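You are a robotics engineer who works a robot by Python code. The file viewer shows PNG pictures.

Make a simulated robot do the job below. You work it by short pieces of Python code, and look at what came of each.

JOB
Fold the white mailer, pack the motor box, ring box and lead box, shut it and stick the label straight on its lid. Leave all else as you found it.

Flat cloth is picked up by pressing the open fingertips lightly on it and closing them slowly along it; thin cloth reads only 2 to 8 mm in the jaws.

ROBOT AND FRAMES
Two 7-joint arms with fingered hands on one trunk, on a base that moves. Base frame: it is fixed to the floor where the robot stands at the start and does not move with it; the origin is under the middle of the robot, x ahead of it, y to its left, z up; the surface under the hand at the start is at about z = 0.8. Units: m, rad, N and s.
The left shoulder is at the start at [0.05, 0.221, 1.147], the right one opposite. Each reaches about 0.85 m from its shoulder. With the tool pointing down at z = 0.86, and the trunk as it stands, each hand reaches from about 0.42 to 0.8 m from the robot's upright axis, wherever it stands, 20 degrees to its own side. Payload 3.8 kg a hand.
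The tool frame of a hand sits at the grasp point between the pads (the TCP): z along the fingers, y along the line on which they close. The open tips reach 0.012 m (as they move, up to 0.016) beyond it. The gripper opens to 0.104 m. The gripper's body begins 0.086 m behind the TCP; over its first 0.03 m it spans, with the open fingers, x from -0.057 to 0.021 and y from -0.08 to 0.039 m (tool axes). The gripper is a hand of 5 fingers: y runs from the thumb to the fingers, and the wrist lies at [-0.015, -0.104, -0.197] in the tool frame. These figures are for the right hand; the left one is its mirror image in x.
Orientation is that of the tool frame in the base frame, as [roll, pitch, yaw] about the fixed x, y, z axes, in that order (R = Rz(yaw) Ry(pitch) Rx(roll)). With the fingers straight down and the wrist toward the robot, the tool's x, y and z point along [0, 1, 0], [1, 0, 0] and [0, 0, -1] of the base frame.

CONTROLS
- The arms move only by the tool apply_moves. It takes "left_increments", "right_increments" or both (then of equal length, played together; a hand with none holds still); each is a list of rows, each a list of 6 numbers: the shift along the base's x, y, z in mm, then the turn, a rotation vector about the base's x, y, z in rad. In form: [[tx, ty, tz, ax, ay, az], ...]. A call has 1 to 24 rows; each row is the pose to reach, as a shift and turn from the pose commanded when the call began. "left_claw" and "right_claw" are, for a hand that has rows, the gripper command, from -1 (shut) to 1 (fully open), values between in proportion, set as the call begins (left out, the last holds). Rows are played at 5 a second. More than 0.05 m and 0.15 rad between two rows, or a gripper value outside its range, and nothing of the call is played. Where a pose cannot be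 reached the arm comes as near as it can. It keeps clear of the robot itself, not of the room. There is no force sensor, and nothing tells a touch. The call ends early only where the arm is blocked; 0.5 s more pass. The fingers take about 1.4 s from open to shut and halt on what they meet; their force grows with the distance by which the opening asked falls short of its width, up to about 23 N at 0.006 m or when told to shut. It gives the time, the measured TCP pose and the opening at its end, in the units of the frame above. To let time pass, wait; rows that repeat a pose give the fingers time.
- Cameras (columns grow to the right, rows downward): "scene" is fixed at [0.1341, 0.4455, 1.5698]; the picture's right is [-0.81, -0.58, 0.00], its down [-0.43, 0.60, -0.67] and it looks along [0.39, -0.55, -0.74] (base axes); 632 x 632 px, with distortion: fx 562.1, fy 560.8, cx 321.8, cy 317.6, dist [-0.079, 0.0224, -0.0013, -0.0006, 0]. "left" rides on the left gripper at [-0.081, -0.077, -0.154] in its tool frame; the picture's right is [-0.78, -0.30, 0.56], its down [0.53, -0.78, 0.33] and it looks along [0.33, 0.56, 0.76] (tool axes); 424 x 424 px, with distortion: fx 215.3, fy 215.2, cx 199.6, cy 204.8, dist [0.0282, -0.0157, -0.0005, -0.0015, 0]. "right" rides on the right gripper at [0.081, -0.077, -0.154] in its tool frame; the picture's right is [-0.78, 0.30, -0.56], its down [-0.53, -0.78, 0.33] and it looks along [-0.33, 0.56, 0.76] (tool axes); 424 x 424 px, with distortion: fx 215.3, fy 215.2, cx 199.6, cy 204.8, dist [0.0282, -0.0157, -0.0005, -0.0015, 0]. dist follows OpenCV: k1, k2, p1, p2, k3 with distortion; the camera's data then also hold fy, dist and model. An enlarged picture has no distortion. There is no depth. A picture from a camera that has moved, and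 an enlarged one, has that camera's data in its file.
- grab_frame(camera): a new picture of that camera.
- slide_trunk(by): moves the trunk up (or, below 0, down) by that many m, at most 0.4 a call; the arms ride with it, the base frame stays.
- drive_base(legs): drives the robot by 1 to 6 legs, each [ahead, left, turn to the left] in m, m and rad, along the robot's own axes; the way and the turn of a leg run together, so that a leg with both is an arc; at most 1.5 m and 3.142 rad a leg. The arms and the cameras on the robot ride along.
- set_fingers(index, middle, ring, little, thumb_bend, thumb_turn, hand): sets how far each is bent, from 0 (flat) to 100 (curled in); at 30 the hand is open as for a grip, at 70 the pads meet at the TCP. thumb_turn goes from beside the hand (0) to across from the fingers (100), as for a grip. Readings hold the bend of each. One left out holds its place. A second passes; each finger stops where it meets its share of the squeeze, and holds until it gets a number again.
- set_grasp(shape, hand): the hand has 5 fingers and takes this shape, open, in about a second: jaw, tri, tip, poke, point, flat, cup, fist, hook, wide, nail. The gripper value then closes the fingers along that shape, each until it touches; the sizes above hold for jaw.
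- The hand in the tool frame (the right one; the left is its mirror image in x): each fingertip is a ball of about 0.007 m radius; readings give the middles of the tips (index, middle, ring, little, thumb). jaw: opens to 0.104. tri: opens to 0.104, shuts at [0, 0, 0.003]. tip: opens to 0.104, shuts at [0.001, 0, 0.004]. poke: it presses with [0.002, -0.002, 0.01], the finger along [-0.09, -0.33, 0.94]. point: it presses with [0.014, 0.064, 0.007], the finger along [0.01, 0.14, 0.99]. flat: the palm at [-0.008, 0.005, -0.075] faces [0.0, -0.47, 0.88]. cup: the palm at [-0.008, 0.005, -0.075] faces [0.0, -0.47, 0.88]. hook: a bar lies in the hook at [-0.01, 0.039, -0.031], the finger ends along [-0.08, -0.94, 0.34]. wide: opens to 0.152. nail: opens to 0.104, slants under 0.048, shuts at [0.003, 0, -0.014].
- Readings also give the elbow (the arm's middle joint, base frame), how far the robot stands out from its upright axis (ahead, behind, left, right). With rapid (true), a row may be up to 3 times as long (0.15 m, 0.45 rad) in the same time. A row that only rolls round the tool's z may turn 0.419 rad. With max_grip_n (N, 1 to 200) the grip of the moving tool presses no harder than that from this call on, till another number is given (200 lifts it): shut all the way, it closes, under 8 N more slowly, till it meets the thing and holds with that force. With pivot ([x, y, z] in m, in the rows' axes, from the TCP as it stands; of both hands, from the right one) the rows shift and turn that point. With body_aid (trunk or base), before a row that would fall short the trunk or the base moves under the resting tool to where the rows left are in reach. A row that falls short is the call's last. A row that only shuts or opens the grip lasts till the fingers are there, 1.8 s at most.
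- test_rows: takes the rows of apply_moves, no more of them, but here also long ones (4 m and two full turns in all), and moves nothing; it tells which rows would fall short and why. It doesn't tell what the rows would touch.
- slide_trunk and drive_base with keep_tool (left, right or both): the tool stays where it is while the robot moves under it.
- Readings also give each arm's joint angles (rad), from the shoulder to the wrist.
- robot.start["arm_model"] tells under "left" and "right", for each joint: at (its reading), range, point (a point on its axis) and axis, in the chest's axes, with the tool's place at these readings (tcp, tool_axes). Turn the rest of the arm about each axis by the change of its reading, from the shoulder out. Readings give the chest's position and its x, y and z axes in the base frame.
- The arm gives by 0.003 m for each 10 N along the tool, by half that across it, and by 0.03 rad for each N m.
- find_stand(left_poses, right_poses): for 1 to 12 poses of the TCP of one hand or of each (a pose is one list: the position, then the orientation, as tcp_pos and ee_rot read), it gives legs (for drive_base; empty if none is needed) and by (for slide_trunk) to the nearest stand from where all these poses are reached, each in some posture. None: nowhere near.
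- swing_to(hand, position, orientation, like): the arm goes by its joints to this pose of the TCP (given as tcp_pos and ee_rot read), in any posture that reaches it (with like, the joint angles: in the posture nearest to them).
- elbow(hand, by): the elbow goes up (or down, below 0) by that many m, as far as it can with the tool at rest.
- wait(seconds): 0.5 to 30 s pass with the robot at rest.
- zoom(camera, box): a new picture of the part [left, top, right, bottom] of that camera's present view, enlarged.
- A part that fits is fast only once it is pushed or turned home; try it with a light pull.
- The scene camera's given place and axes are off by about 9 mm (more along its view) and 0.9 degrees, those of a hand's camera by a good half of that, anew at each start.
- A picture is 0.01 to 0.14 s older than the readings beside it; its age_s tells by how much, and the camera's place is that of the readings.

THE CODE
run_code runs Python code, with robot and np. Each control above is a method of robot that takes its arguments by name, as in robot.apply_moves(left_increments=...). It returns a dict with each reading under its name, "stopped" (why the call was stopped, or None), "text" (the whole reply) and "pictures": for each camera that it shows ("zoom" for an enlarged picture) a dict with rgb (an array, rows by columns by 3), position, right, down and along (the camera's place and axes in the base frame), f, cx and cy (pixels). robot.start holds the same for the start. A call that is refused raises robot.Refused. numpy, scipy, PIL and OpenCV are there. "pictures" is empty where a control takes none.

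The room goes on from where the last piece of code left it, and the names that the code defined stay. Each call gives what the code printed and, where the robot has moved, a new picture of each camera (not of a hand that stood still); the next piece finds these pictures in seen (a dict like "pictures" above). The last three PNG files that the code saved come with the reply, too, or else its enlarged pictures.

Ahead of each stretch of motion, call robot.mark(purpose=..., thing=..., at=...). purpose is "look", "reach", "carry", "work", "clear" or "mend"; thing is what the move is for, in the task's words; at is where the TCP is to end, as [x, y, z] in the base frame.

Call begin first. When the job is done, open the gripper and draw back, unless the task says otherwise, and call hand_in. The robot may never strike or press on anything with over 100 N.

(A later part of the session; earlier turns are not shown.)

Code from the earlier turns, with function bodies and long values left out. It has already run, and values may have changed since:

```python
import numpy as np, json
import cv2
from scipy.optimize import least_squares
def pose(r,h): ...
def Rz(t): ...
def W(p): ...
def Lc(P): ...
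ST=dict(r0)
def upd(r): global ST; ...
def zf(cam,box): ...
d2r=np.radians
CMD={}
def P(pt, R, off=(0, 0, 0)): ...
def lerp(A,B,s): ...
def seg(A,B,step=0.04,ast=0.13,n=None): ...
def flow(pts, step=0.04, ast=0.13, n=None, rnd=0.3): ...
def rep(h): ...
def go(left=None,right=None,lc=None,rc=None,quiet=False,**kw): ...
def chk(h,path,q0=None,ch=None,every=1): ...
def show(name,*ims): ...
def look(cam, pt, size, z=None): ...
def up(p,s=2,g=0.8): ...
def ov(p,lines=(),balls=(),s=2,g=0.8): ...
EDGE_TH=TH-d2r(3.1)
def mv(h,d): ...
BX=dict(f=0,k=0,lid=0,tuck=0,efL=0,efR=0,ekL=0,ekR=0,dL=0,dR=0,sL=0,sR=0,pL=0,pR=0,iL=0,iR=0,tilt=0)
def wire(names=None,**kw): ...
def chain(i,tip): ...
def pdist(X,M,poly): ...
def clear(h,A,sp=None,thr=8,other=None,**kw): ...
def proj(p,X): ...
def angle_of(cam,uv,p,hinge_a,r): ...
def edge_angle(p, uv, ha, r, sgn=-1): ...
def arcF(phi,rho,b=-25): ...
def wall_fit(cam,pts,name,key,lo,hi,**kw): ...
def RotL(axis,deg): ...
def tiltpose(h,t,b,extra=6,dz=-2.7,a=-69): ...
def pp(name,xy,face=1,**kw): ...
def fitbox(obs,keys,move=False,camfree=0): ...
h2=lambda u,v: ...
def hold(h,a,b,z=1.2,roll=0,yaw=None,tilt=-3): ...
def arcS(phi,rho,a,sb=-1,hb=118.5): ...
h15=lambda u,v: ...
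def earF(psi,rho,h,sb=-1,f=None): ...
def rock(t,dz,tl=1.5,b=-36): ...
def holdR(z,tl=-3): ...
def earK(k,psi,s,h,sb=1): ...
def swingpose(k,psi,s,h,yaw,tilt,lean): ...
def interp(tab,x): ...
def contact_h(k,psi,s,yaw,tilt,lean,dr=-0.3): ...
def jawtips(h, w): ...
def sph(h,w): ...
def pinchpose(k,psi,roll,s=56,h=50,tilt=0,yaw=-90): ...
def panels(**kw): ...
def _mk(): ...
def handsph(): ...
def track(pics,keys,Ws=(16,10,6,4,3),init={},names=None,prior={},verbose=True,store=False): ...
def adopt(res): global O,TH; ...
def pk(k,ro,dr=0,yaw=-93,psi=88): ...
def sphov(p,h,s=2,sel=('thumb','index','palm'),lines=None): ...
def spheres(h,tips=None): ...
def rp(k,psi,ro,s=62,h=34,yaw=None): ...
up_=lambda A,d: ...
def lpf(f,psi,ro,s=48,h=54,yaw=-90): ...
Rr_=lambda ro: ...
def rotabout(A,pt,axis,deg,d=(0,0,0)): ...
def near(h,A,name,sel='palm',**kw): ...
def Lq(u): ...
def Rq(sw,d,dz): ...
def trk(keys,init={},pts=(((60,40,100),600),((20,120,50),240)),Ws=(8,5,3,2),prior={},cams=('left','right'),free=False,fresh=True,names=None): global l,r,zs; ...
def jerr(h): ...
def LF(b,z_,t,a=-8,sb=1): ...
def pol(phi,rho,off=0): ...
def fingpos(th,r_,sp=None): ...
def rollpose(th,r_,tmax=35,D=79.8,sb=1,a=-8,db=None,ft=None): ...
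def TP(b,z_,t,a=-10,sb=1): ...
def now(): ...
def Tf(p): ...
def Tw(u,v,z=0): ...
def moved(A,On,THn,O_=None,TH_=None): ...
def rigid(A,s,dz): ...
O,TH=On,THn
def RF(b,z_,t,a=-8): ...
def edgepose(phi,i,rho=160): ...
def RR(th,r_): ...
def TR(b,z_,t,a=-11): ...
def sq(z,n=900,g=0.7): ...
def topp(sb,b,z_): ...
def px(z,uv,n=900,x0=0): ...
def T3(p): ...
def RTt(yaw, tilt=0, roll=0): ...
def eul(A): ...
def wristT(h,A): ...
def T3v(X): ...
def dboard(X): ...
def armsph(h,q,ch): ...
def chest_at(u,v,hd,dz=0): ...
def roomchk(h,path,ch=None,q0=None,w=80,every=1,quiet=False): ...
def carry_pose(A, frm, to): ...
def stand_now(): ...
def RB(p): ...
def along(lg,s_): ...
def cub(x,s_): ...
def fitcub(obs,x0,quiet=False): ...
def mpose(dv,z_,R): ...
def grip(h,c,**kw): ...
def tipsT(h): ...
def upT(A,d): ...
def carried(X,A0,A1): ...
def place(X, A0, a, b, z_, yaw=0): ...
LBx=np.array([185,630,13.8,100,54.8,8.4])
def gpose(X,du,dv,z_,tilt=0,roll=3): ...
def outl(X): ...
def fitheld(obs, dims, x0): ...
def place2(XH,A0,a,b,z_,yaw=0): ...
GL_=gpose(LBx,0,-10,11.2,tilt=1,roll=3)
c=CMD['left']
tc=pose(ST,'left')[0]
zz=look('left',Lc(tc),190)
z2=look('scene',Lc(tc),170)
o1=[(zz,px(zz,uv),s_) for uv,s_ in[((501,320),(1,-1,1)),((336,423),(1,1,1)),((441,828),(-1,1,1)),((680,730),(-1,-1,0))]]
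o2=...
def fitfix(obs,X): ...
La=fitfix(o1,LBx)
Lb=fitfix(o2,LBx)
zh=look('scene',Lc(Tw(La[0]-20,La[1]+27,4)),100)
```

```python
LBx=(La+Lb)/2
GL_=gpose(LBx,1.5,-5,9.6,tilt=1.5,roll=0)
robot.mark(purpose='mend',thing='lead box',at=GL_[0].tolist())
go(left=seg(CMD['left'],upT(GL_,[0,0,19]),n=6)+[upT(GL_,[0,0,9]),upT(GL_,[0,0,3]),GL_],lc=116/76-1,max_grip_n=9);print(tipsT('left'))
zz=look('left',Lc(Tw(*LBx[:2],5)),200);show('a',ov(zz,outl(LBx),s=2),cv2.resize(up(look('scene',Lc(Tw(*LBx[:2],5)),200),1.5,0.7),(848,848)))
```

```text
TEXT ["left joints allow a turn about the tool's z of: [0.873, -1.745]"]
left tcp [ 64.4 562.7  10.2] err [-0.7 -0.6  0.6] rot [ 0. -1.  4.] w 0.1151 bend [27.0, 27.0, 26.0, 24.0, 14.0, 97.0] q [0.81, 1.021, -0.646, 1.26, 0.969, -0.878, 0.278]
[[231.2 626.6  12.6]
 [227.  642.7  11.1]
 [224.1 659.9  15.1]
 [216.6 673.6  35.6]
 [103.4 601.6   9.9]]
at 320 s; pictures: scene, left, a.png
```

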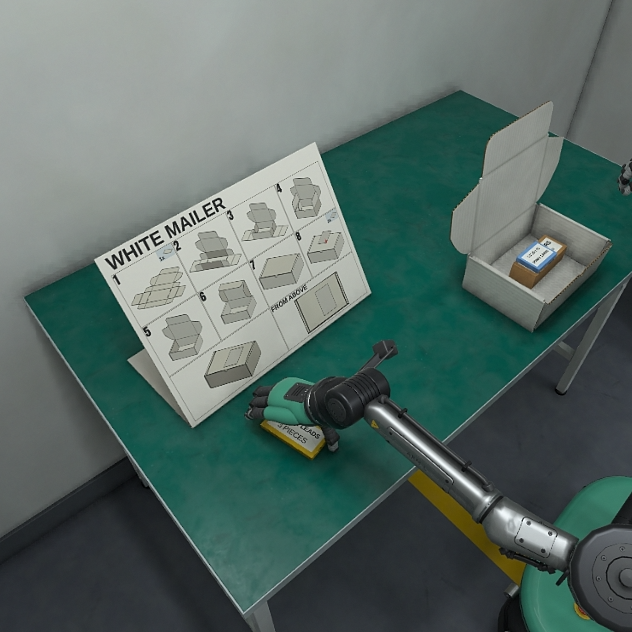

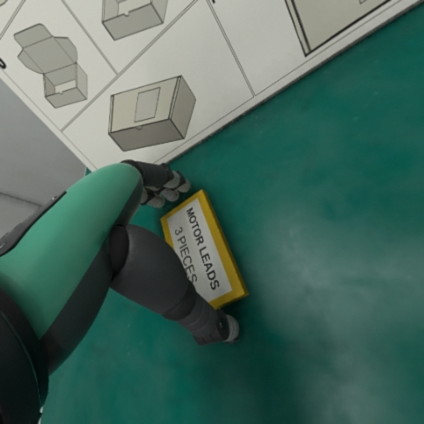

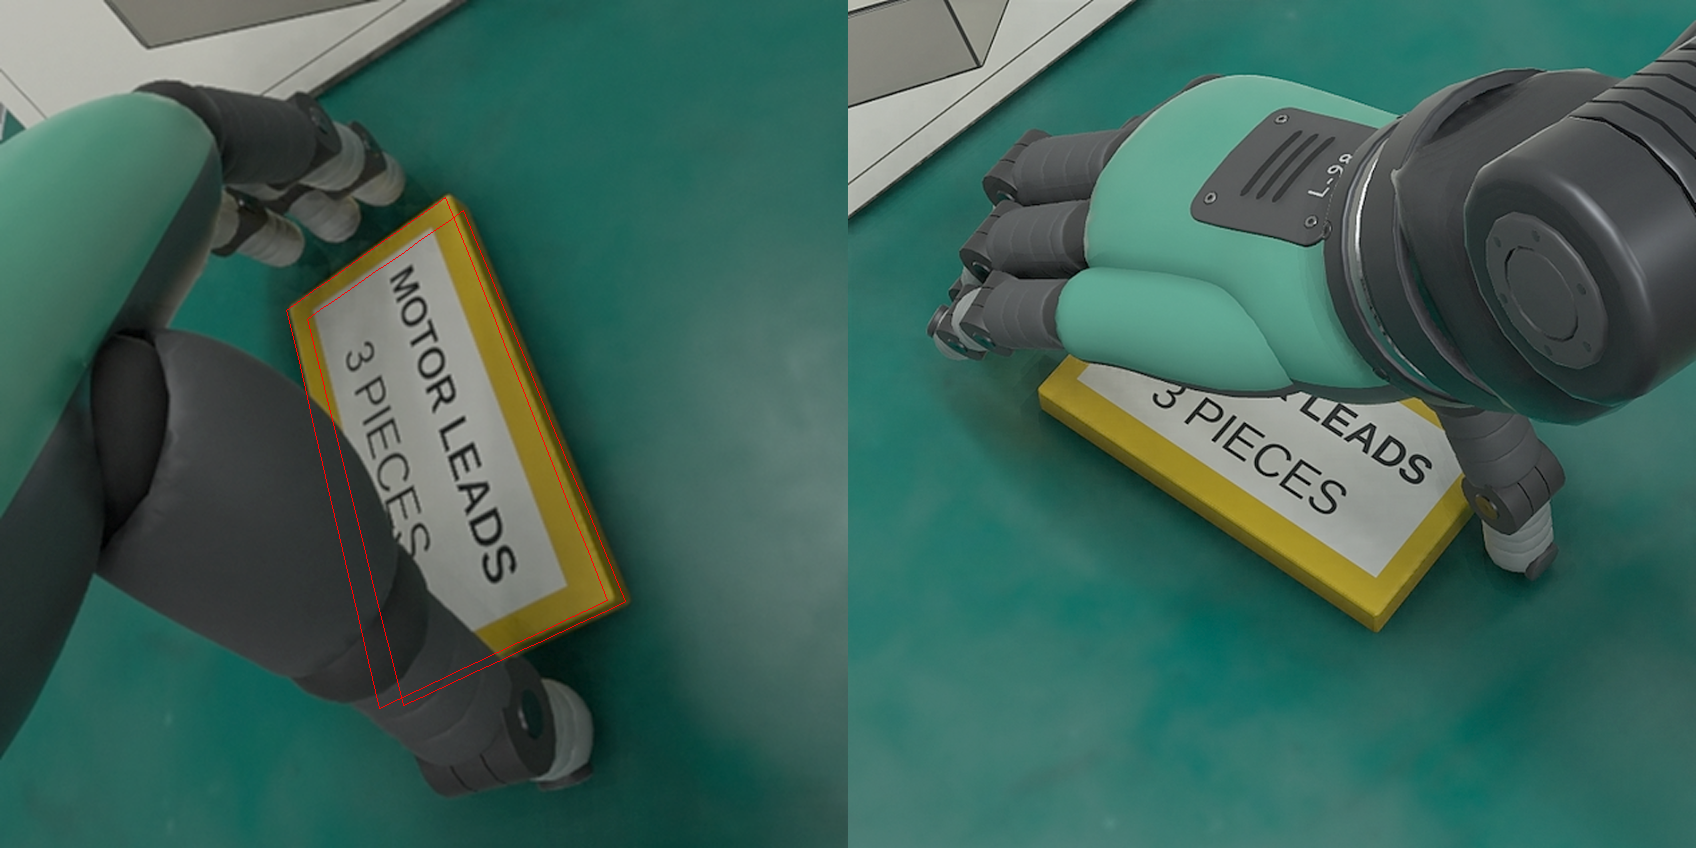

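```python
r_=upd(robot.set_fingers(index=46,middle=46,thumb_bend=46,thumb_turn=100,hand='left'));rep('left');print(tipsT('left'));print(np.array(ST['left_fingertips'])*1000)
zz=look('left',Lc(Tw(*LBx[:2],5)),200);show('a',ov(zz,outl(LBx),s=2),cv2.resize(up(look('scene',Lc(Tw(*LBx[:2],5)),200),1.5,0.7),(848,848)))
```

```text
left tcp [ 64.7 562.6  10.7] err [-0.4 -0.7  1.1] rot [-2. -3.  0.] w 0.0969 bend [38.0, 38.0, 26.0, 24.0, 35.0, 97.0] q [0.81, 1.021, -0.646, 1.262, 0.969, -0.878, 0.279]
[[215.4 623.3   8.7]
 [211.1 639.9   9.4]
 [224.6 659.6  15.6]
 [217.1 673.4  36.1]
 [104.  610.    9.3]]
[[ -5.3  48.8   3.4]
 [ 11.8  48.4   2.7]
 [ 27.9  66.3  -3.1]
 [ 43.   62.7 -23.7]
 [  7.4 -62.6  -0.4]]
at 321 s; pictures: scene, left, a.png
```

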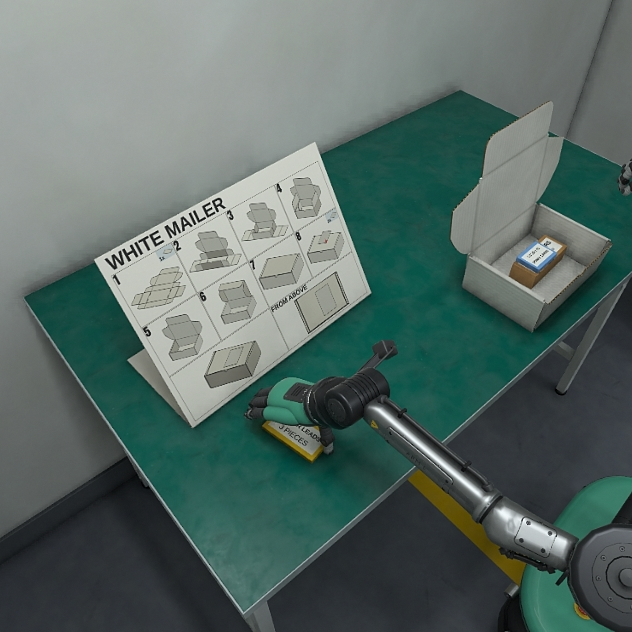

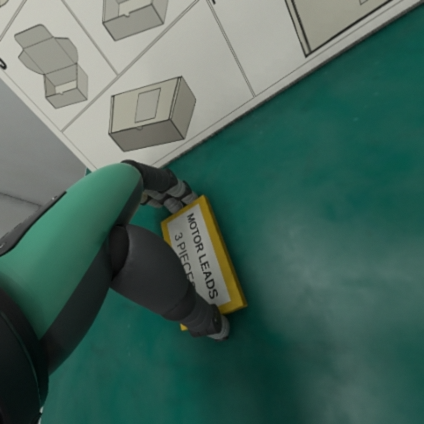

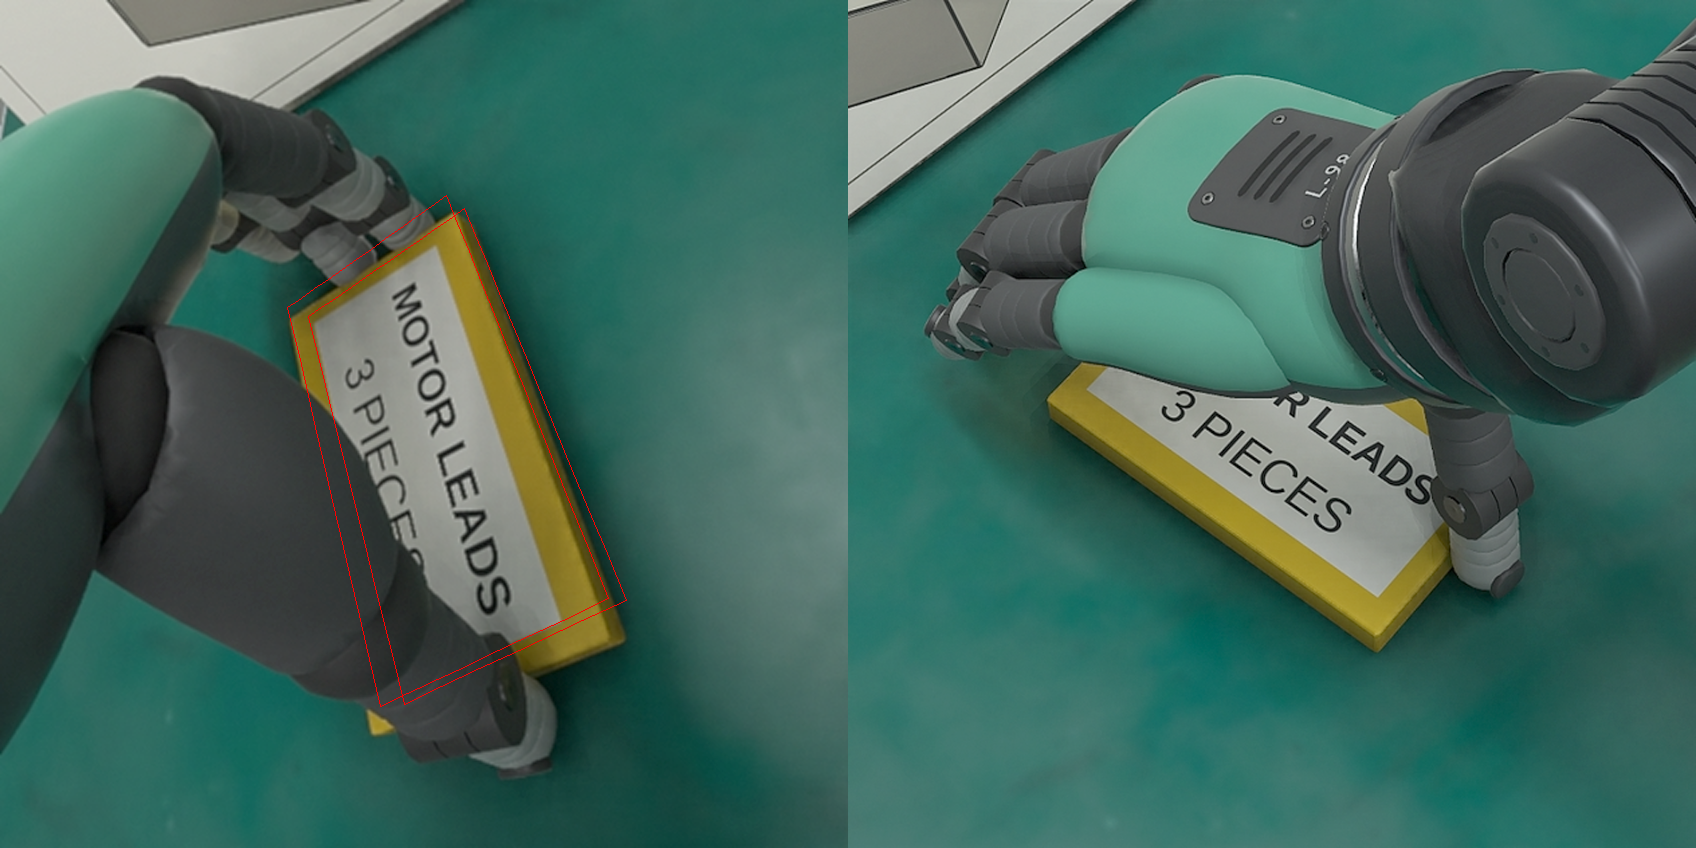

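```python
c=CMD['left'];tc=pose(ST,'left')[0]
zA=zf('left',[150,170,320,340])
go(left=[upT(c,[0,0,1]),upT(c,[0,0,3]),upT(c,[0,0,6]),upT(c,[0,0,9])]);print(np.array(ST['left_fingertips'])*1000)
zB=zf('left',[150,170,320,340]);z2=look('scene',Lc(Tw(LBx[0]-25,LBx[1],10)),110)
show('c',sq(zA,600),sq(zB,600),sq(z2,600))
```

```text
TEXT ["left joints allow a turn about the tool's z of: [0.873, -1.745]"]
left tcp [ 66.  563.2  19.5] err [ 0.8 -0.1  0.9] rot [-2. -3.  0.] w 0.0963 bend [40.0, 39.0, 26.0, 24.0, 26.0, 94.0] q [0.819, 1.03, -0.641, 1.274, 0.974, -0.897, 0.279]
[[ -6.7  46.    5.1]
 [ 12.4  47.1   2.8]
 [ 27.9  66.3  -3.1]
 [ 43.   62.7 -23.7]
 [  7.5 -65.   -1.8]]
at 322 s; pictures: scene, left, c.png
```

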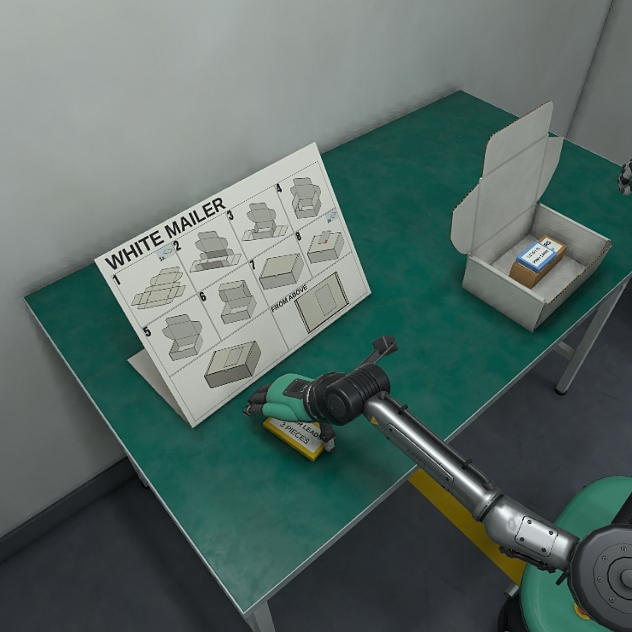

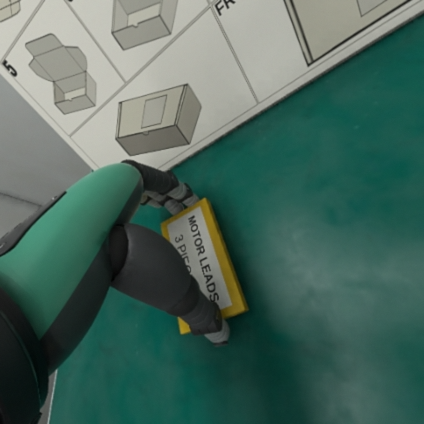

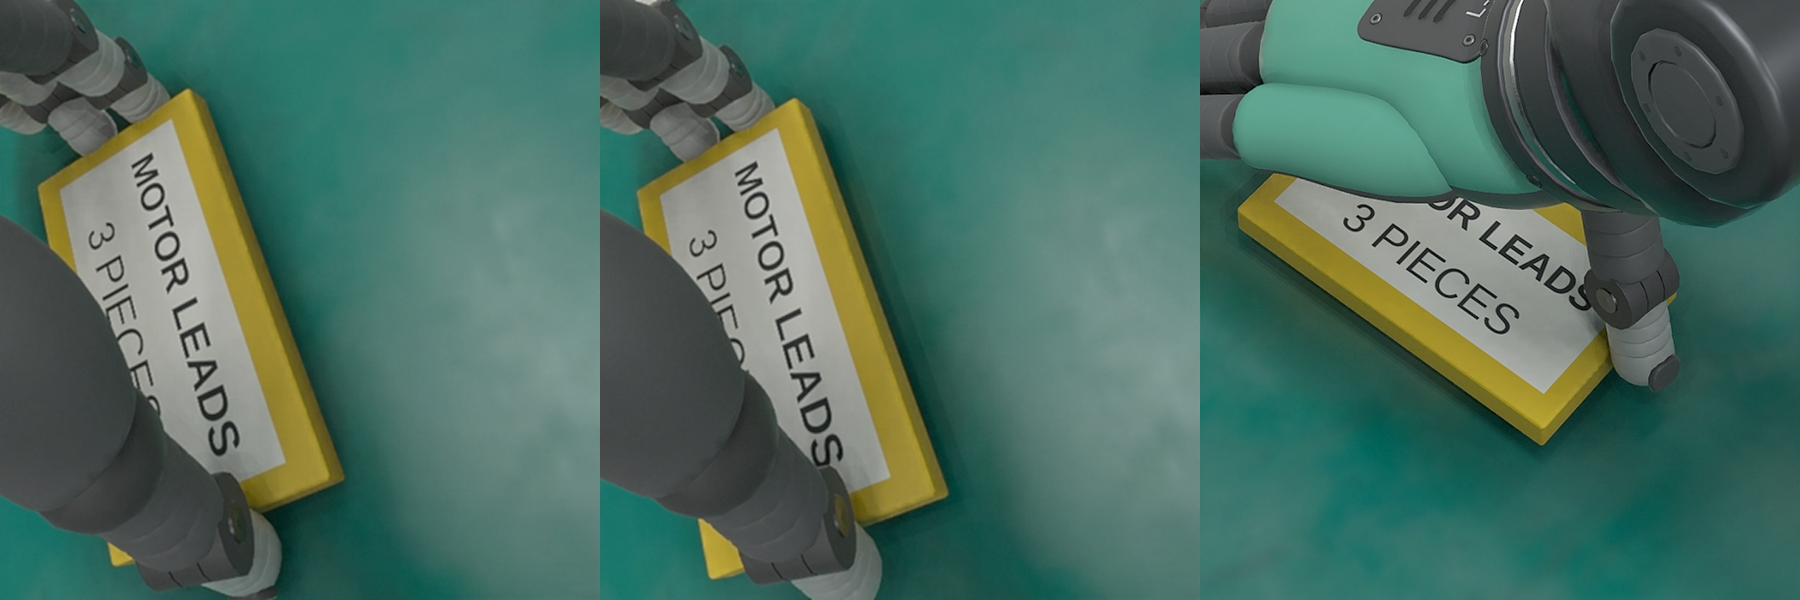

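```python
zC=zf('left',[150,170,320,340]);z3=look('scene',Lc(Tw(LBx[0]-25,LBx[1],10)),110)
show('c',sq(zB,600),sq(zC,600),sq(z3,600))
print(np.abs(zB['rgb'].astype(float)-zC['rgb']).mean(),np.abs(zA['rgb'].astype(float)-zB['rgb']).mean())
```

```text
3.905983001067996 7.517314139076777
at 322 s; pictures: c.png
```

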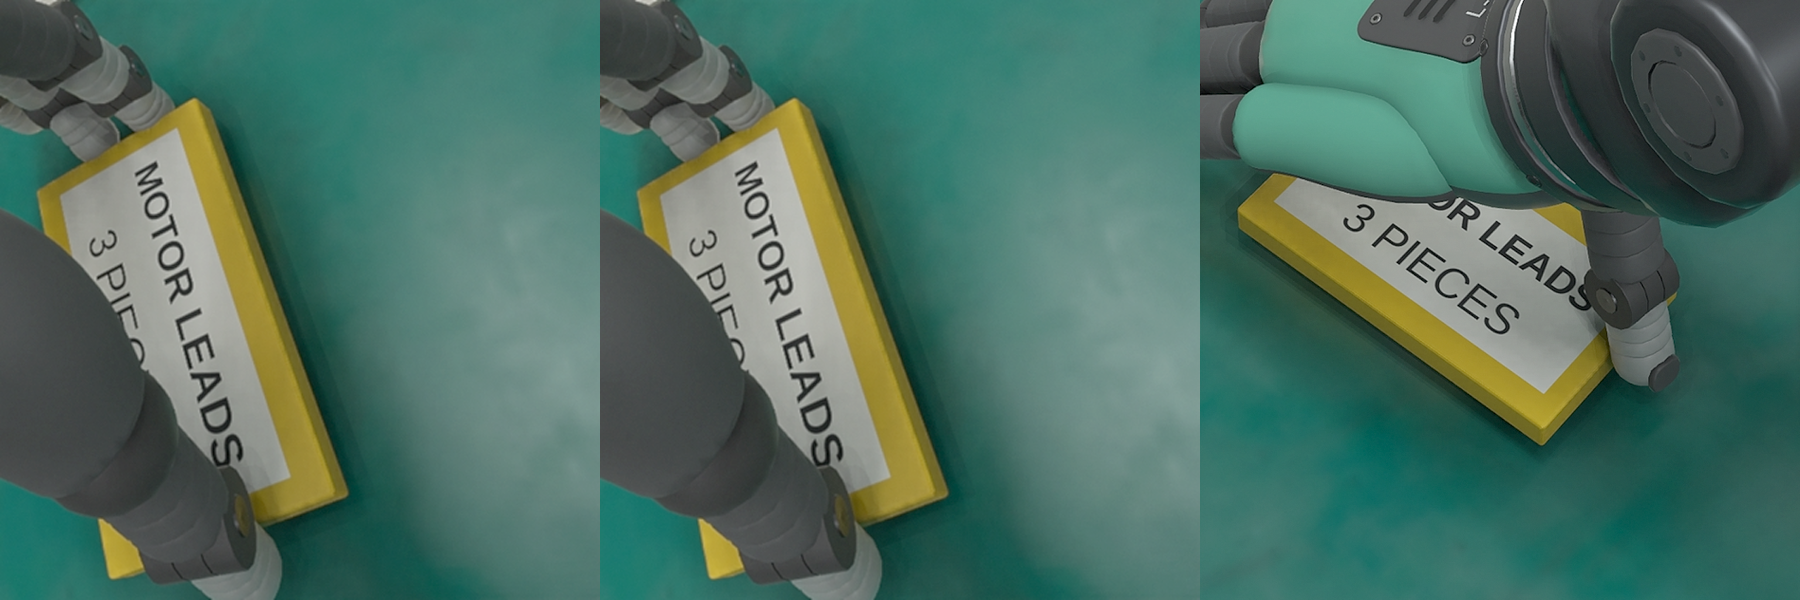

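```python
robot.mark(purpose='carry',thing='lead box',at=W([0,58,14]).tolist())
c=CMD['left'];mid=(Tw(135,400,27),Rz(d2r(-6))@c[1])
go(left=[lerp(c,mid,s_) for s_ in(0.05,0.16,0.32,0.5,0.68,0.84,0.95,1)]);print(np.array(ST['left_fingertips'])*1000)
zC=zf('left',[150,170,320,340]);z3=look('scene',Lc(Tw(110,400,20)),110);z4=look('right',Lc(Tw(130,400,20)),140)
show('c',sq(zC,600),sq(z3,600),sq(z4,600))
```

```text
TEXT ["left joints allow a turn about the tool's z of: [2.618, -2.618]"]
left tcp [ 24.1 345.7  27.7] err [ 0.4 -1.3  0.7] rot [ 5. -1.  2.] w 0.0962 bend [40.0, 40.0, 26.0, 24.0, 26.0, 93.0] q [0.74, 0.93, -0.735, 1.829, 0.604, -1.168, 0.777]
[[ -5.8  45.9   3.5]
 [ 12.4  47.1   2.8]
 [ 27.9  66.3  -3.1]
 [ 43.   62.7 -23.7]
 [  8.2 -63.5  -1. ]]
at 325 s; pictures: scene, left, c.png
```

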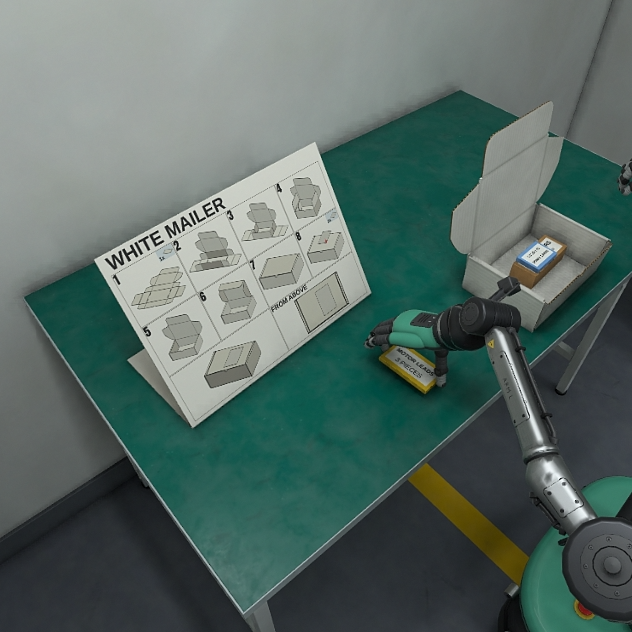

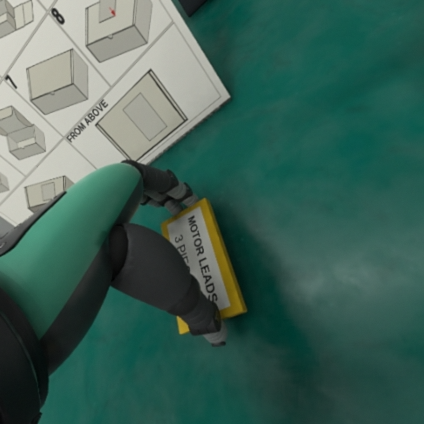

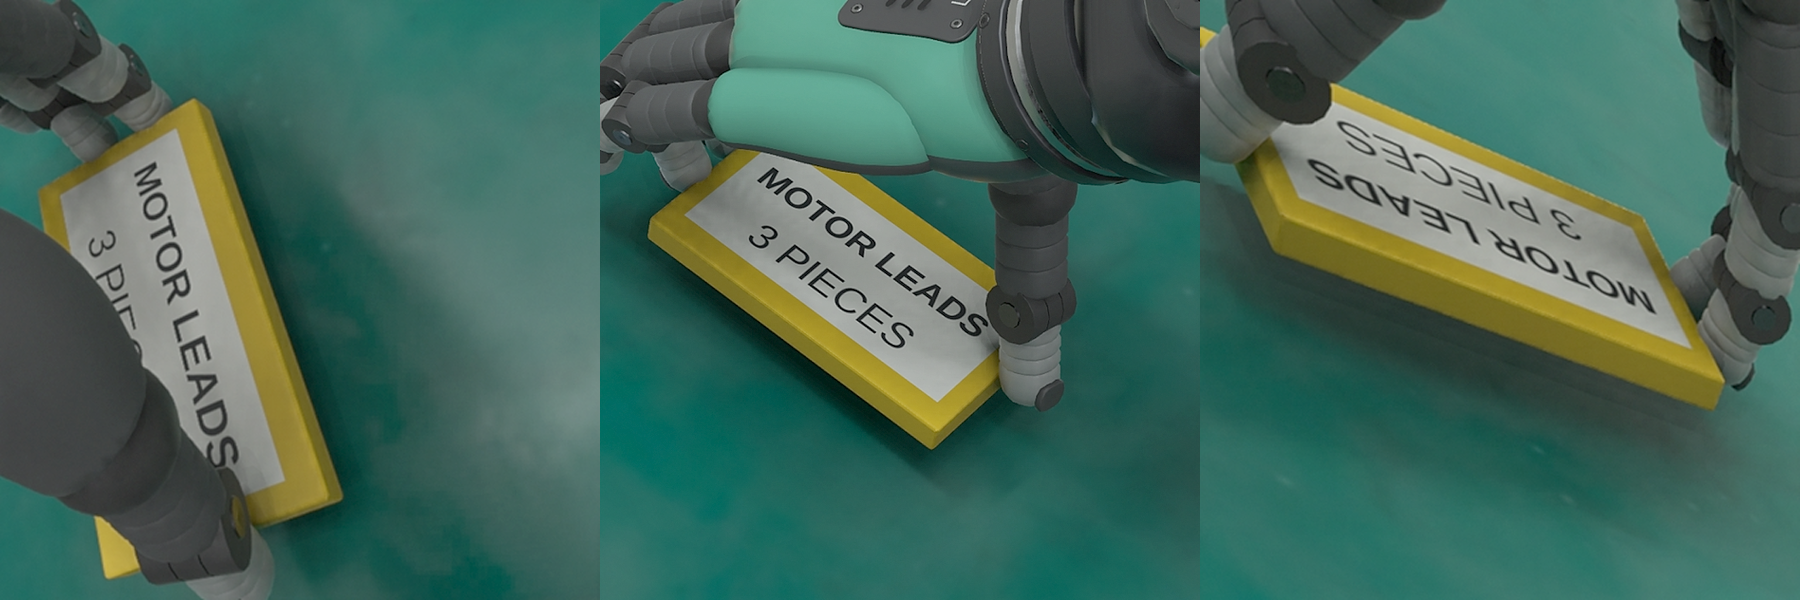

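```python
ob=[(zC,px(zC,uv,600),s_) for uv,s_ in[((192,98),(1,-1,1)),((39,190),(1,1,1)),((104,578),(-1,1,1)),((329,503),(-1,-1,1)),((343,499),(-1,-1,0))]]
tc=T3(pose(ST,'left')[0]);print(tc.round(1))
XH=fitheld(ob,LBx[3:],[tc[0]-9,tc[1]+6,tc[2]-11,5,0,0])
HL_=(pose(ST,'left')[0],CMD['left'][1]);c=CMD['left'];spl=spheres('left')
for a,b,yaw in[(-11,63,0),(-10,62.5,-2),(-13,62,-2)]:
    A=place2(XH,HL_,a,b,2.9,yaw);print(Lc(A[0]).round(1),[clear('left',up_(A,[0,0,dz]),sp=spl,thr=12) for dz in(0,30,60,90)])
```

```text
[135.5 398.7  27.7]
[123.9 407.6  18.6   3.8   2.2  -0.4] res 0.5
[-0.1 53.4 12. ] [['base:indexT -1', 'f:thumbT 5', 'k:ringT 7', 'ekL:little0 9', 'pL:little0 6', 'iL:little0 5', 'table:indexT 2'], ['f:thumbT 8', 'k:ringT 10', 'ekL:little2 9', 'pL:little2 7', 'iL:little2 5'], ['f:thumbT 11'], []]
[ 0.6 52.5 12. ] [['base:indexT -1', 'f:thumbT 6', 'k:ringT 5', 'ekL:little0 11', 'pL:little0 8', 'iL:little0 7', 'table:indexT 2'], ['f:thumbT 9', 'k:ringT 8', 'ekL:little2 12', 'pL:little2 10', 'iL:little2 8'], ['k:ringT 11', 'lid:ringT 12'], []]
[-2.4 52.  12. ] [['base:indexT -1', 'f:thumbT 3', 'k:ringT 8', 'ekL:little0 11', 'pL:little0 9', 'iL:little0 7', 'table:indexT 2'], ['f:thumbT 6', 'k:ringT 11', 'pL:little2 10', 'iL:little2 9'], ['f:thumbT 9'], []]
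at 325 s; pictures: none, as the robot has not moved
```

```python
AL_=place2(XH,HL_,-10.5,62.5,2.9,-1)
wp=[c,up_(AL_,[-8,185,92]),up_(AL_,[-10,110,101]),up_(AL_,[-3,12,101]),up_(AL_,[0,0,62])]
pl=flow(wp,step=0.04,rnd=0.25)+[up_(AL_,[0,0,34]),up_(AL_,[0,0,13]),up_(AL_,[0,0,4]),up_(AL_,[0,0,-0.3])]
def heldpts(XH,dims): return np.array([Tw(*XH[:3])+Rz(EDGE_TH+d2r(XH[3]))@(np.array([a_*dims[0]/2,b_*dims[1]/2,0])/1000) for a_ in(-1,-.5,0,.5,1) for b_ in(-1,-.5,0,.5,1)])
LC_=heldpts(XH,LBx[3:]);pn=panels();dense=flow([c]+pl,n=80,rnd=0)
dm=[min(pdist(Lc(carried(LC_,HL_,B)),M,po).min()-1.45 for n,(M,po) in pn.items() if n!='base') for B in dense];print(min(dm))
cc=[clear('left',B,sp=spl,thr=4) for B in dense[:-3]];print([x_ for x_ in cc if x_])
if min(dm)>7 and not any(cc):
    go(left=pl);print(np.array(ST['left_fingertips'])*1000)
    zz=look('left',Lc(pose(ST,'left')[0]),220);z2=look('right',Lc(pose(ST,'left')[0]),200);show('c',sq(zz),sq(z2))
```

```text
14.296079859150618
[]
TEXT ["left joints allow a turn about the tool's z of: [2.443, -1.047]"]
left tcp [ 1.4 51.2 13.8] err [ 1.1 -1.5  2.1] rot [-2. -2. -6.] w 0.0962 bend [40.0, 40.0, 26.0, 24.0, 26.0, 93.0] q [0.962, 0.248, -1.124, 1.63, 0.236, -1.482, 1.119]
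[[ -5.8  45.9   3.5]
 [ 12.4  47.1   2.8]
 [ 27.9  66.3  -3.1]
 [ 43.   62.7 -23.7]
 [  8.2 -63.5  -1. ]]
at 328 s; pictures: scene, left, c.png
```

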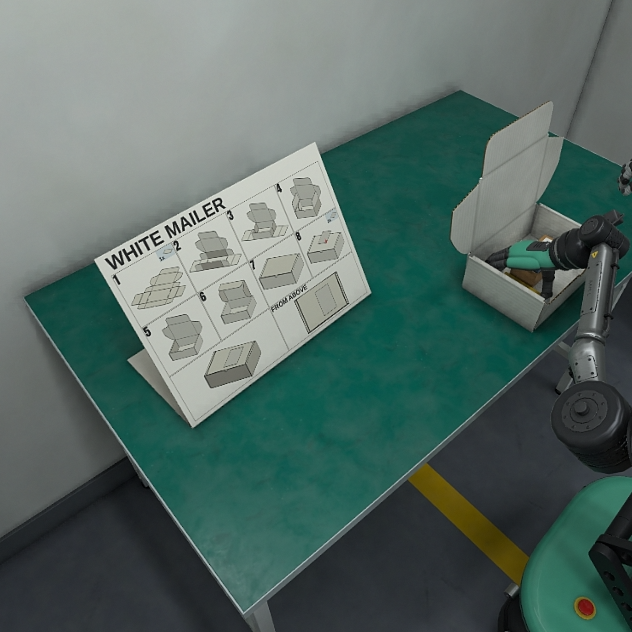

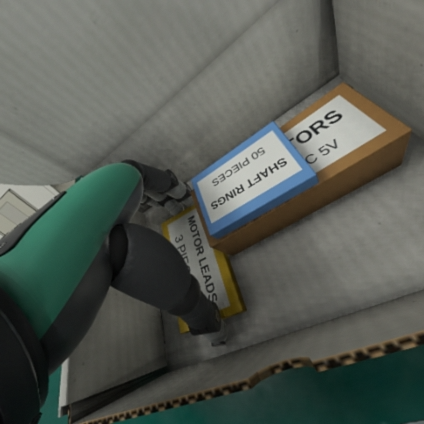

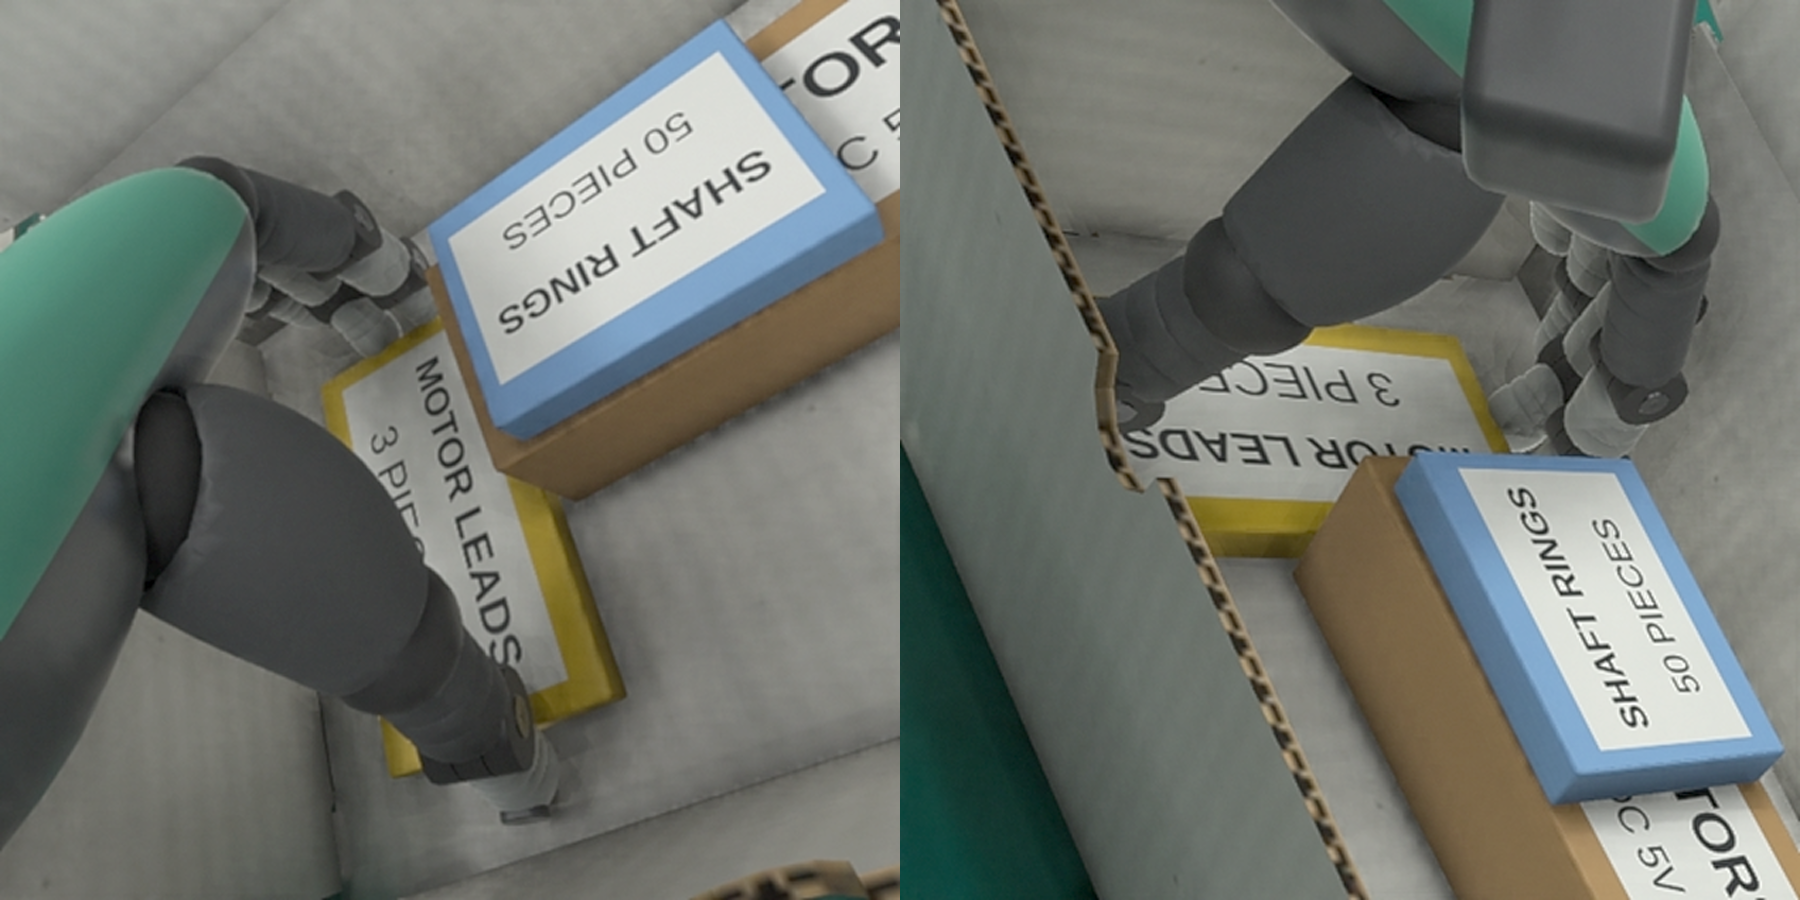

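```python
nm,C,rr=spheres('right');print([(n,c.round(1).tolist(),round(float(x),1)) for n,c,x in zip(nm,C,rr) if n.startswith(('index','ring2','ringT'))])
zq=look('left',Lc(pose(ST,'right')[0]),200);zs_=zf('right',[190,140,330,280]);show('c',sq(zs_))
```

```text
[('index0', [12.0, 30.0, -75.0], 10.0), ('index0', [11.2, 34.8, -65.7], 9.8), ('index0', [10.4, 39.5, -56.4], 9.5), ('index0', [9.6, 44.3, -47.0], 9.2), ('index1', [8.8, 49.1, -37.7], 9.0), ('index1', [8.4, 50.7, -32.0], 8.8), ('index1', [7.9, 52.4, -26.2], 8.6), ('index1', [7.5, 54.0, -20.5], 8.4), ('index2', [7.0, 55.6, -14.7], 8.2), ('index2', [6.7, 56.3, -10.4], 8.0), ('index2', [6.4, 56.9, -6.1], 7.9), ('index2', [6.0, 57.5, -1.7], 7.7), ('indexT', [5.7, 58.1, 2.6], 7.6), ('ring2', [-26.6, 53.0, -17.1], 8.2), ('ring2', [-26.6, 54.8, -12.7], 8.0), ('ring2', [-26.6, 56.6, -8.4], 7.9), ('ring2', [-26.7, 58.3, -4.0], 7.7), ('ringT', [-26.7, 60.1, 0.3], 7.6)]
at 328 s; pictures: c.png
```

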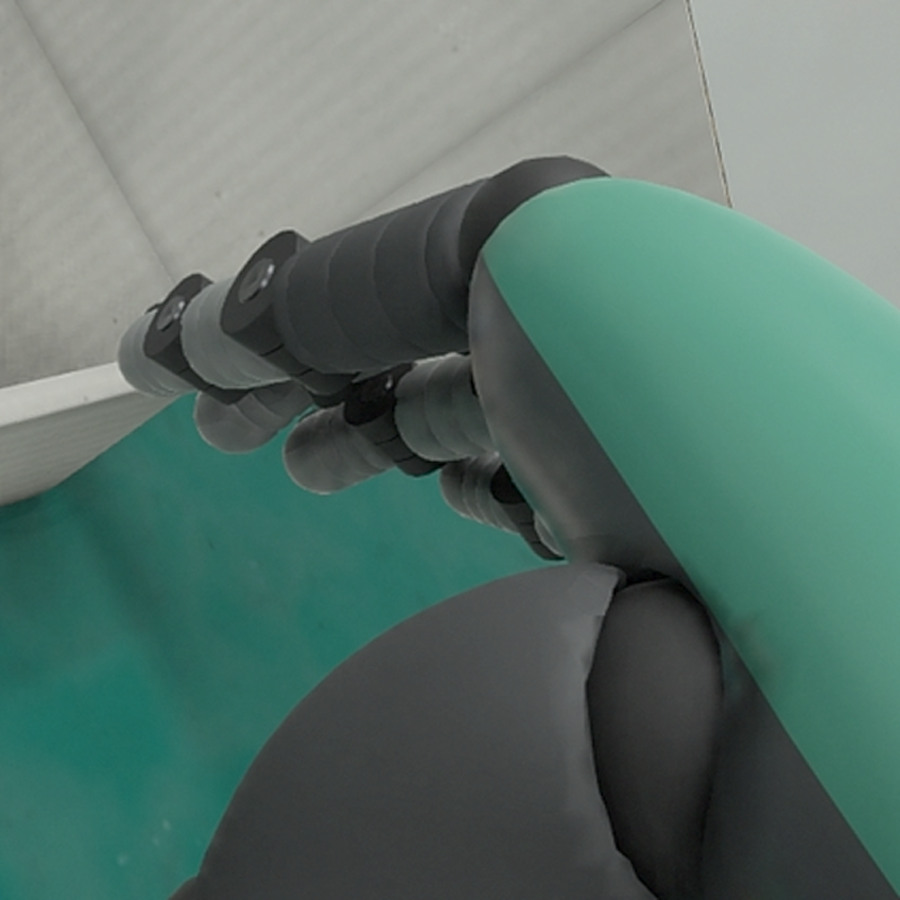

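```python
SB=dict(left=1,right=-1)
def lidfr(al,k=None):
    k=d2r(BX['k'] if k is None else k);al=d2r(al)
    return np.array([78.5+77.5*np.cos(k),0,1.45+77.5*np.sin(k)]),np.array([-np.cos(al),0,np.sin(al)]),np.array([-np.sin(al),0,-np.cos(al)])
def tip2d(th,psi=45,ell=8,r_=6.5):
    t=d2r(th);p=d2r(psi);e=np.array([np.cos(t),np.sin(t)]);m=np.array([np.sin(t),-np.cos(t)])
    if th<=90-psi: return 68.3*e+1.45*m+r_*np.array([np.cos(p),-np.sin(p)])+ell*np.array([-np.sin(p),-np.cos(p)])
    return (68.3-ell-r_*d2r(th-90+psi)*0.8)*e+(1.45+r_)*m
def shake(h,al,bo,nf,alh=None,psi=45,s_=103,k=None):
    sb=SB[h];H,d,n=lidfr(al,k);_,dh,nh=lidfr(al if alh is None else alh);bh=np.array([0,sb,0.]);p=d2r(psi)
    y=np.cos(p)*bh-np.sin(p)*nh;z_=-np.sin(p)*bh-np.cos(p)*nh;R=Rz(TH)@np.c_[np.cross(y,z_),y,z_]
    return P(H+s_*d+nf*n+(110.4+bo)*bh,R,[2*sb,58.7,3.5])
AL0=180-BX['k']-BX['lid']
SEQ=[(0,AL0),(8,AL0-1),(18,AL0-2.5),(30,AL0-4),(43,AL0-5),(56,AL0-6),(69,AL0-7),(81,AL0-8),(92,AL0-9),(100,AL0-11),(102,78),(102,70),(102,62),(102,55),(102,49)]
def alh_of(al): return al if al>88 else 88-(88-al)*0.25
sp={h:spheres(h,jawtips(h,104)) for h in SB}
FP={h:[shake(h,al,*tip2d(th),alh=alh_of(al)) for th,al in SEQ] for h in SB}
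for i,(th,al) in enumerate(SEQ):
    print(th,round(al),Lc(FP['right'][i][0]).round(0),clear('right',FP['right'][i],sp=sp['right'],thr=10,other=(FP['left'][i],sp['left']),dL=th,dR=th,lid=180-BX['k']-al))
PRE={h:shake(h,AL0,tip2d(0)[0]+3,tip2d(0)[1]-9) for h in SB}
OUT_={h:shake(h,AL0,125,-8) for h in SB}
cl,cr=CMD['left'],CMD['right']
u1=up_(cl,[-2,0,14]);u2=up_(cl,[-4,0,78]);u3=up_(cl,[-22,35,125])
pl=[up_(cl,[-1,0,3]),u1]+flow([u1,u2,u3,(W([20,190,185]),lerp(cl,OUT_['left'],0.7)[1]),OUT_['left'],PRE['left']],step=0.045,ast=0.14)
pr=flow([cr,(W([-10,-215,180]),lerp(cr,OUT_['right'],0.75)[1]),OUT_['right'],PRE['right']],step=0.045,ast=0.14)
print(len(pl),len(pr));spl=spheres('left',jawtips('left',116))
pr_=[pr[0]]*0+pr
for i,A in enumerate(pl): print(i,Lc(A[0]).round(0),clear('left',A,sp=spheres('left'),thr=15,other=(pr[min(i,len(pr)-1)],sp['right'])),clear('right',pr[min(i,len(pr)-1)],sp=sp['right'],thr=15))
ql=chk('left',pl,every=4);chk('left',FP['left'],q0=ql,every=4);qr=chk('right',pr,every=4);chk('right',FP['right'],q0=qr,every=4)
```

```text
0 96 [  66. -139.  186.] ['dR:index2 -4']
8 95 [  55. -138.  187.] ['dR:index2 -4']
18 94 [  40. -136.  187.] ['dR:index2 -4']
30 92 [  24. -130.  186.] ['dR:index2 -4']
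43 91 [  10. -121.  185.] ['dR:index2 -4']
56 90 [  -1. -111.  184.] ['dR:index2 -2']
69 89 [ -10. -100.  182.] ['dR:middleT -1']
81 88 [-15. -88. 180.] ['dR:middleT -1']
92 87 [-18. -77. 179.] ['dR:middleT -1']
100 85 [-21. -70. 176.] ['dR:middleT -1']
102 78 [-33. -68. 166.] ['dR:middleT -1']
102 70 [-45. -68. 153.] ['dR:middleT -1']
102 62 [-54. -68. 139.] ['dR:indexT -1', 'sR:little0 8', 'pR:little1 8']
102 55 [-61. -68. 125.] ['f:little0 8', 'efR:little2 -0', 'dR:indexT -1', 'sR:little1 -3', 'pR:little2 -3', 'iR:little2 3']
102 49 [-66. -68. 113.] ['f:little0 8', 'efR:littleT -6', 'dR:indexT -1', 'sR:little2 -8', 'pR:littleT -6', 'iR:littleT -2']
18 16
0 [-1. 53. 15.] ['base:indexT 2', 'f:thumbT 5', 'k:ringT 7', 'ekL:little0 10', 'sL:little0 14', 'pL:little0 8', 'iL:little0 6', 'table:indexT 5'] []
1 [-2. 53. 26.] ['base:indexT 13', 'f:thumbT 5', 'k:ringT 9', 'ekL:little1 10', 'sL:little1 14', 'pL:little1 8', 'iL:little1 7'] []
2 [-3. 53. 70.] ['f:thumbT 8', 'pL:littleT 15', 'iL:littleT 15'] []
3 [-11.  68. 110.] [] []
4 [-17.  94. 138.] [] []
5 [-15. 103. 143.] [] []
6 [-11. 114. 149.] [] []
7 [ -6. 126. 155.] [] []
8 [ -1. 138. 161.] [] []
9 [  4. 151. 166.] [] []
10 [  9. 163. 172.] [] []
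11 [ 14. 173. 177.] [] []
12 [ 19. 181. 181.] [] []
13 [ 29. 191. 185.] [] []
14 [ 41. 193. 186.] [] []
15 [ 53. 195. 186.] [] ['dR:index2 3']
16 [ 65. 185. 186.] [] ['dR:index2 3']
17 [ 75. 142. 185.] ['dL:index2 -5'] ['dR:index2 3']
0 [ 0.96  0.25 -1.12  1.64  0.24 -1.49  1.12] e0.0 elb [-272.  346.  160.] wr [-111.   63.  209.]
4 [ 1.06  0.35 -0.95  1.9   0.41 -1.75  1.05] e0.0 elb [-257.  376.  192.] wr [-128.  107.  331.]
8 [ 0.76  0.57 -0.67  2.14  0.36 -1.42  1.34] e0.0 elb [-327.  438.  153.] wr [-153.  207.  310.]
12 [ 0.4   0.59 -0.39  2.21  0.22 -1.01  1.66] e0.0 elb [-405.  449.  114.] wr [-171.  268.  260.]
16 [ 0.24  0.22 -0.27  2.03 -0.11 -0.63  1.92] e0.0 elb [-435.  351.   66.] wr [-149.  251.  195.]
17 [ 0.28  0.09 -0.33  1.96 -0.24 -0.64  1.93] e0.0 elb [-422.  313.   64.] wr [-139.  207.  193.]
0 [ 0.26  0.09 -0.34  1.99 -0.25 -0.65  1.93] e0.0 elb [-430.  311.   62.] wr [-148.  204.  194.]
4 [ 0.04  0.02 -0.37  2.13 -0.43 -0.52  1.95] e0.0 elb [-492.  291.   55.] wr [-204.  187.  175.]
8 [-0.1  -0.15 -0.43  2.11 -0.67 -0.36  1.96] e0.0 elb [-532.  239.   63.] wr [-231.  143.  156.]
12 [-0.33 -0.35 -0.34  2.03 -0.81  0.08  1.91] e0.0 elb [-588.  184.   94.] wr [-263.  133.   92.]
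14 [-0.36 -0.35 -0.3   1.94 -0.55  0.25  1.65] e0.0 elb [-595.  184.   97.] wr [-272.  133.   55.]
0 [ 0.07  0.85  0.36  2.22  1.36 -1.32 -0.21] e0.0 elb [-465. -373.  161.] wr [-192. -304.  332.]
4 [ 0.04  0.64  0.44  2.12  1.36 -1.18  0.02] e0.0 elb [-477. -333.  120.] wr [-192. -340.  286.]
8 [ 0.03  0.43  0.47  2.1   1.27 -1.    0.32] e0.0 elb [-484. -281.   87.] wr [-198. -341.  237.]
12 [ 0.13  0.15  0.4   2.06  0.93 -0.84  0.75] e0.0 elb [-457. -202.   61.] wr [-175. -295.  202.]
15 [ 0.25 -0.15  0.28  2.01  0.54 -0.76  0.96] e0.0 elb [-425. -112.   63.] wr [-139. -207.  194.]
0 [ 0.22 -0.16  0.27  2.05  0.53 -0.77  0.96] e0.0 elb [-433. -109.   62.] wr [-148. -204.  194.]
4 [-0.01 -0.18  0.22  2.21  0.64 -0.63  0.87] e0.0 elb [-500. -102.   59.] wr [-204. -187.  175.]
8 [-0.17 -0.23  0.08  2.27  0.64 -0.46  0.79] e0.0 elb [-543.  -86.   68.] wr [-231. -143.  156.]
12 [-0.33  0.11 -0.08  2.19  0.82  0.01  0.79] e0.0 elb [-589. -180.   76.] wr [-263. -133.   93.]
14 [-0.34  0.28 -0.17  2.1   0.8   0.26  0.88] e0.0 elb [-587. -225.   84.] wr [-272. -133.   55.]
at 328 s; pictures: none, as the robot has not moved
```

```python
robot.mark(purpose='clear',thing='lead box',at=u2[0].tolist())
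go(left=[up_(cl,[-0.5,0,1]),up_(cl,[-1.5,0,2]),up_(cl,[-2,0.5,4]),up_(cl,[-2,1,16]),up_(cl,[-3,1,48]),up_(cl,[-6,4,88])],lc=117/76-1)
print(np.array(ST['left_fingertips'])*1000)
res=trk(['f','k','lid','dL','dR'],{},pts=(((40,0,100),520),((0,0,40),300)),Ws=(6,4,3,2))
```

```text
TEXT ["left joints allow a turn about the tool's z of: [2.793, -1.92]"]
left tcp [ -6.   57.2 100.5] err [-0.3  0.5  0.8] rot [-4. -3. -7.] w 0.1221 bend [27.0, 27.0, 22.0, 18.0, 0.0, 100.0] q [1.065, 0.248, -1.035, 1.759, 0.337, -1.679, 1.07]
[[ -6.1  65.4  -1.6]
 [ 11.1  66.    0.3]
 [ 28.4  72.3  -7.4]
 [ 42.6  66.5 -25. ]
 [ -2.2 -70.8  -4.4]]
{'da': -3.2, 'db': -1.1, 'dz': 0.0, 'rx': 0.0, 'ry': 0.0, 'rz': 1.2, 'f': 84.2, 'k': 83.6, 'lid': 0.4, 'dL': -2.2, 'dR': 0.6} off [-1.6  1.3  1.4  0.1  1.7  0.5] n 330 med 0.27 inl 1.00
at 329 s; pictures: scene, left, a.png, b.png
```

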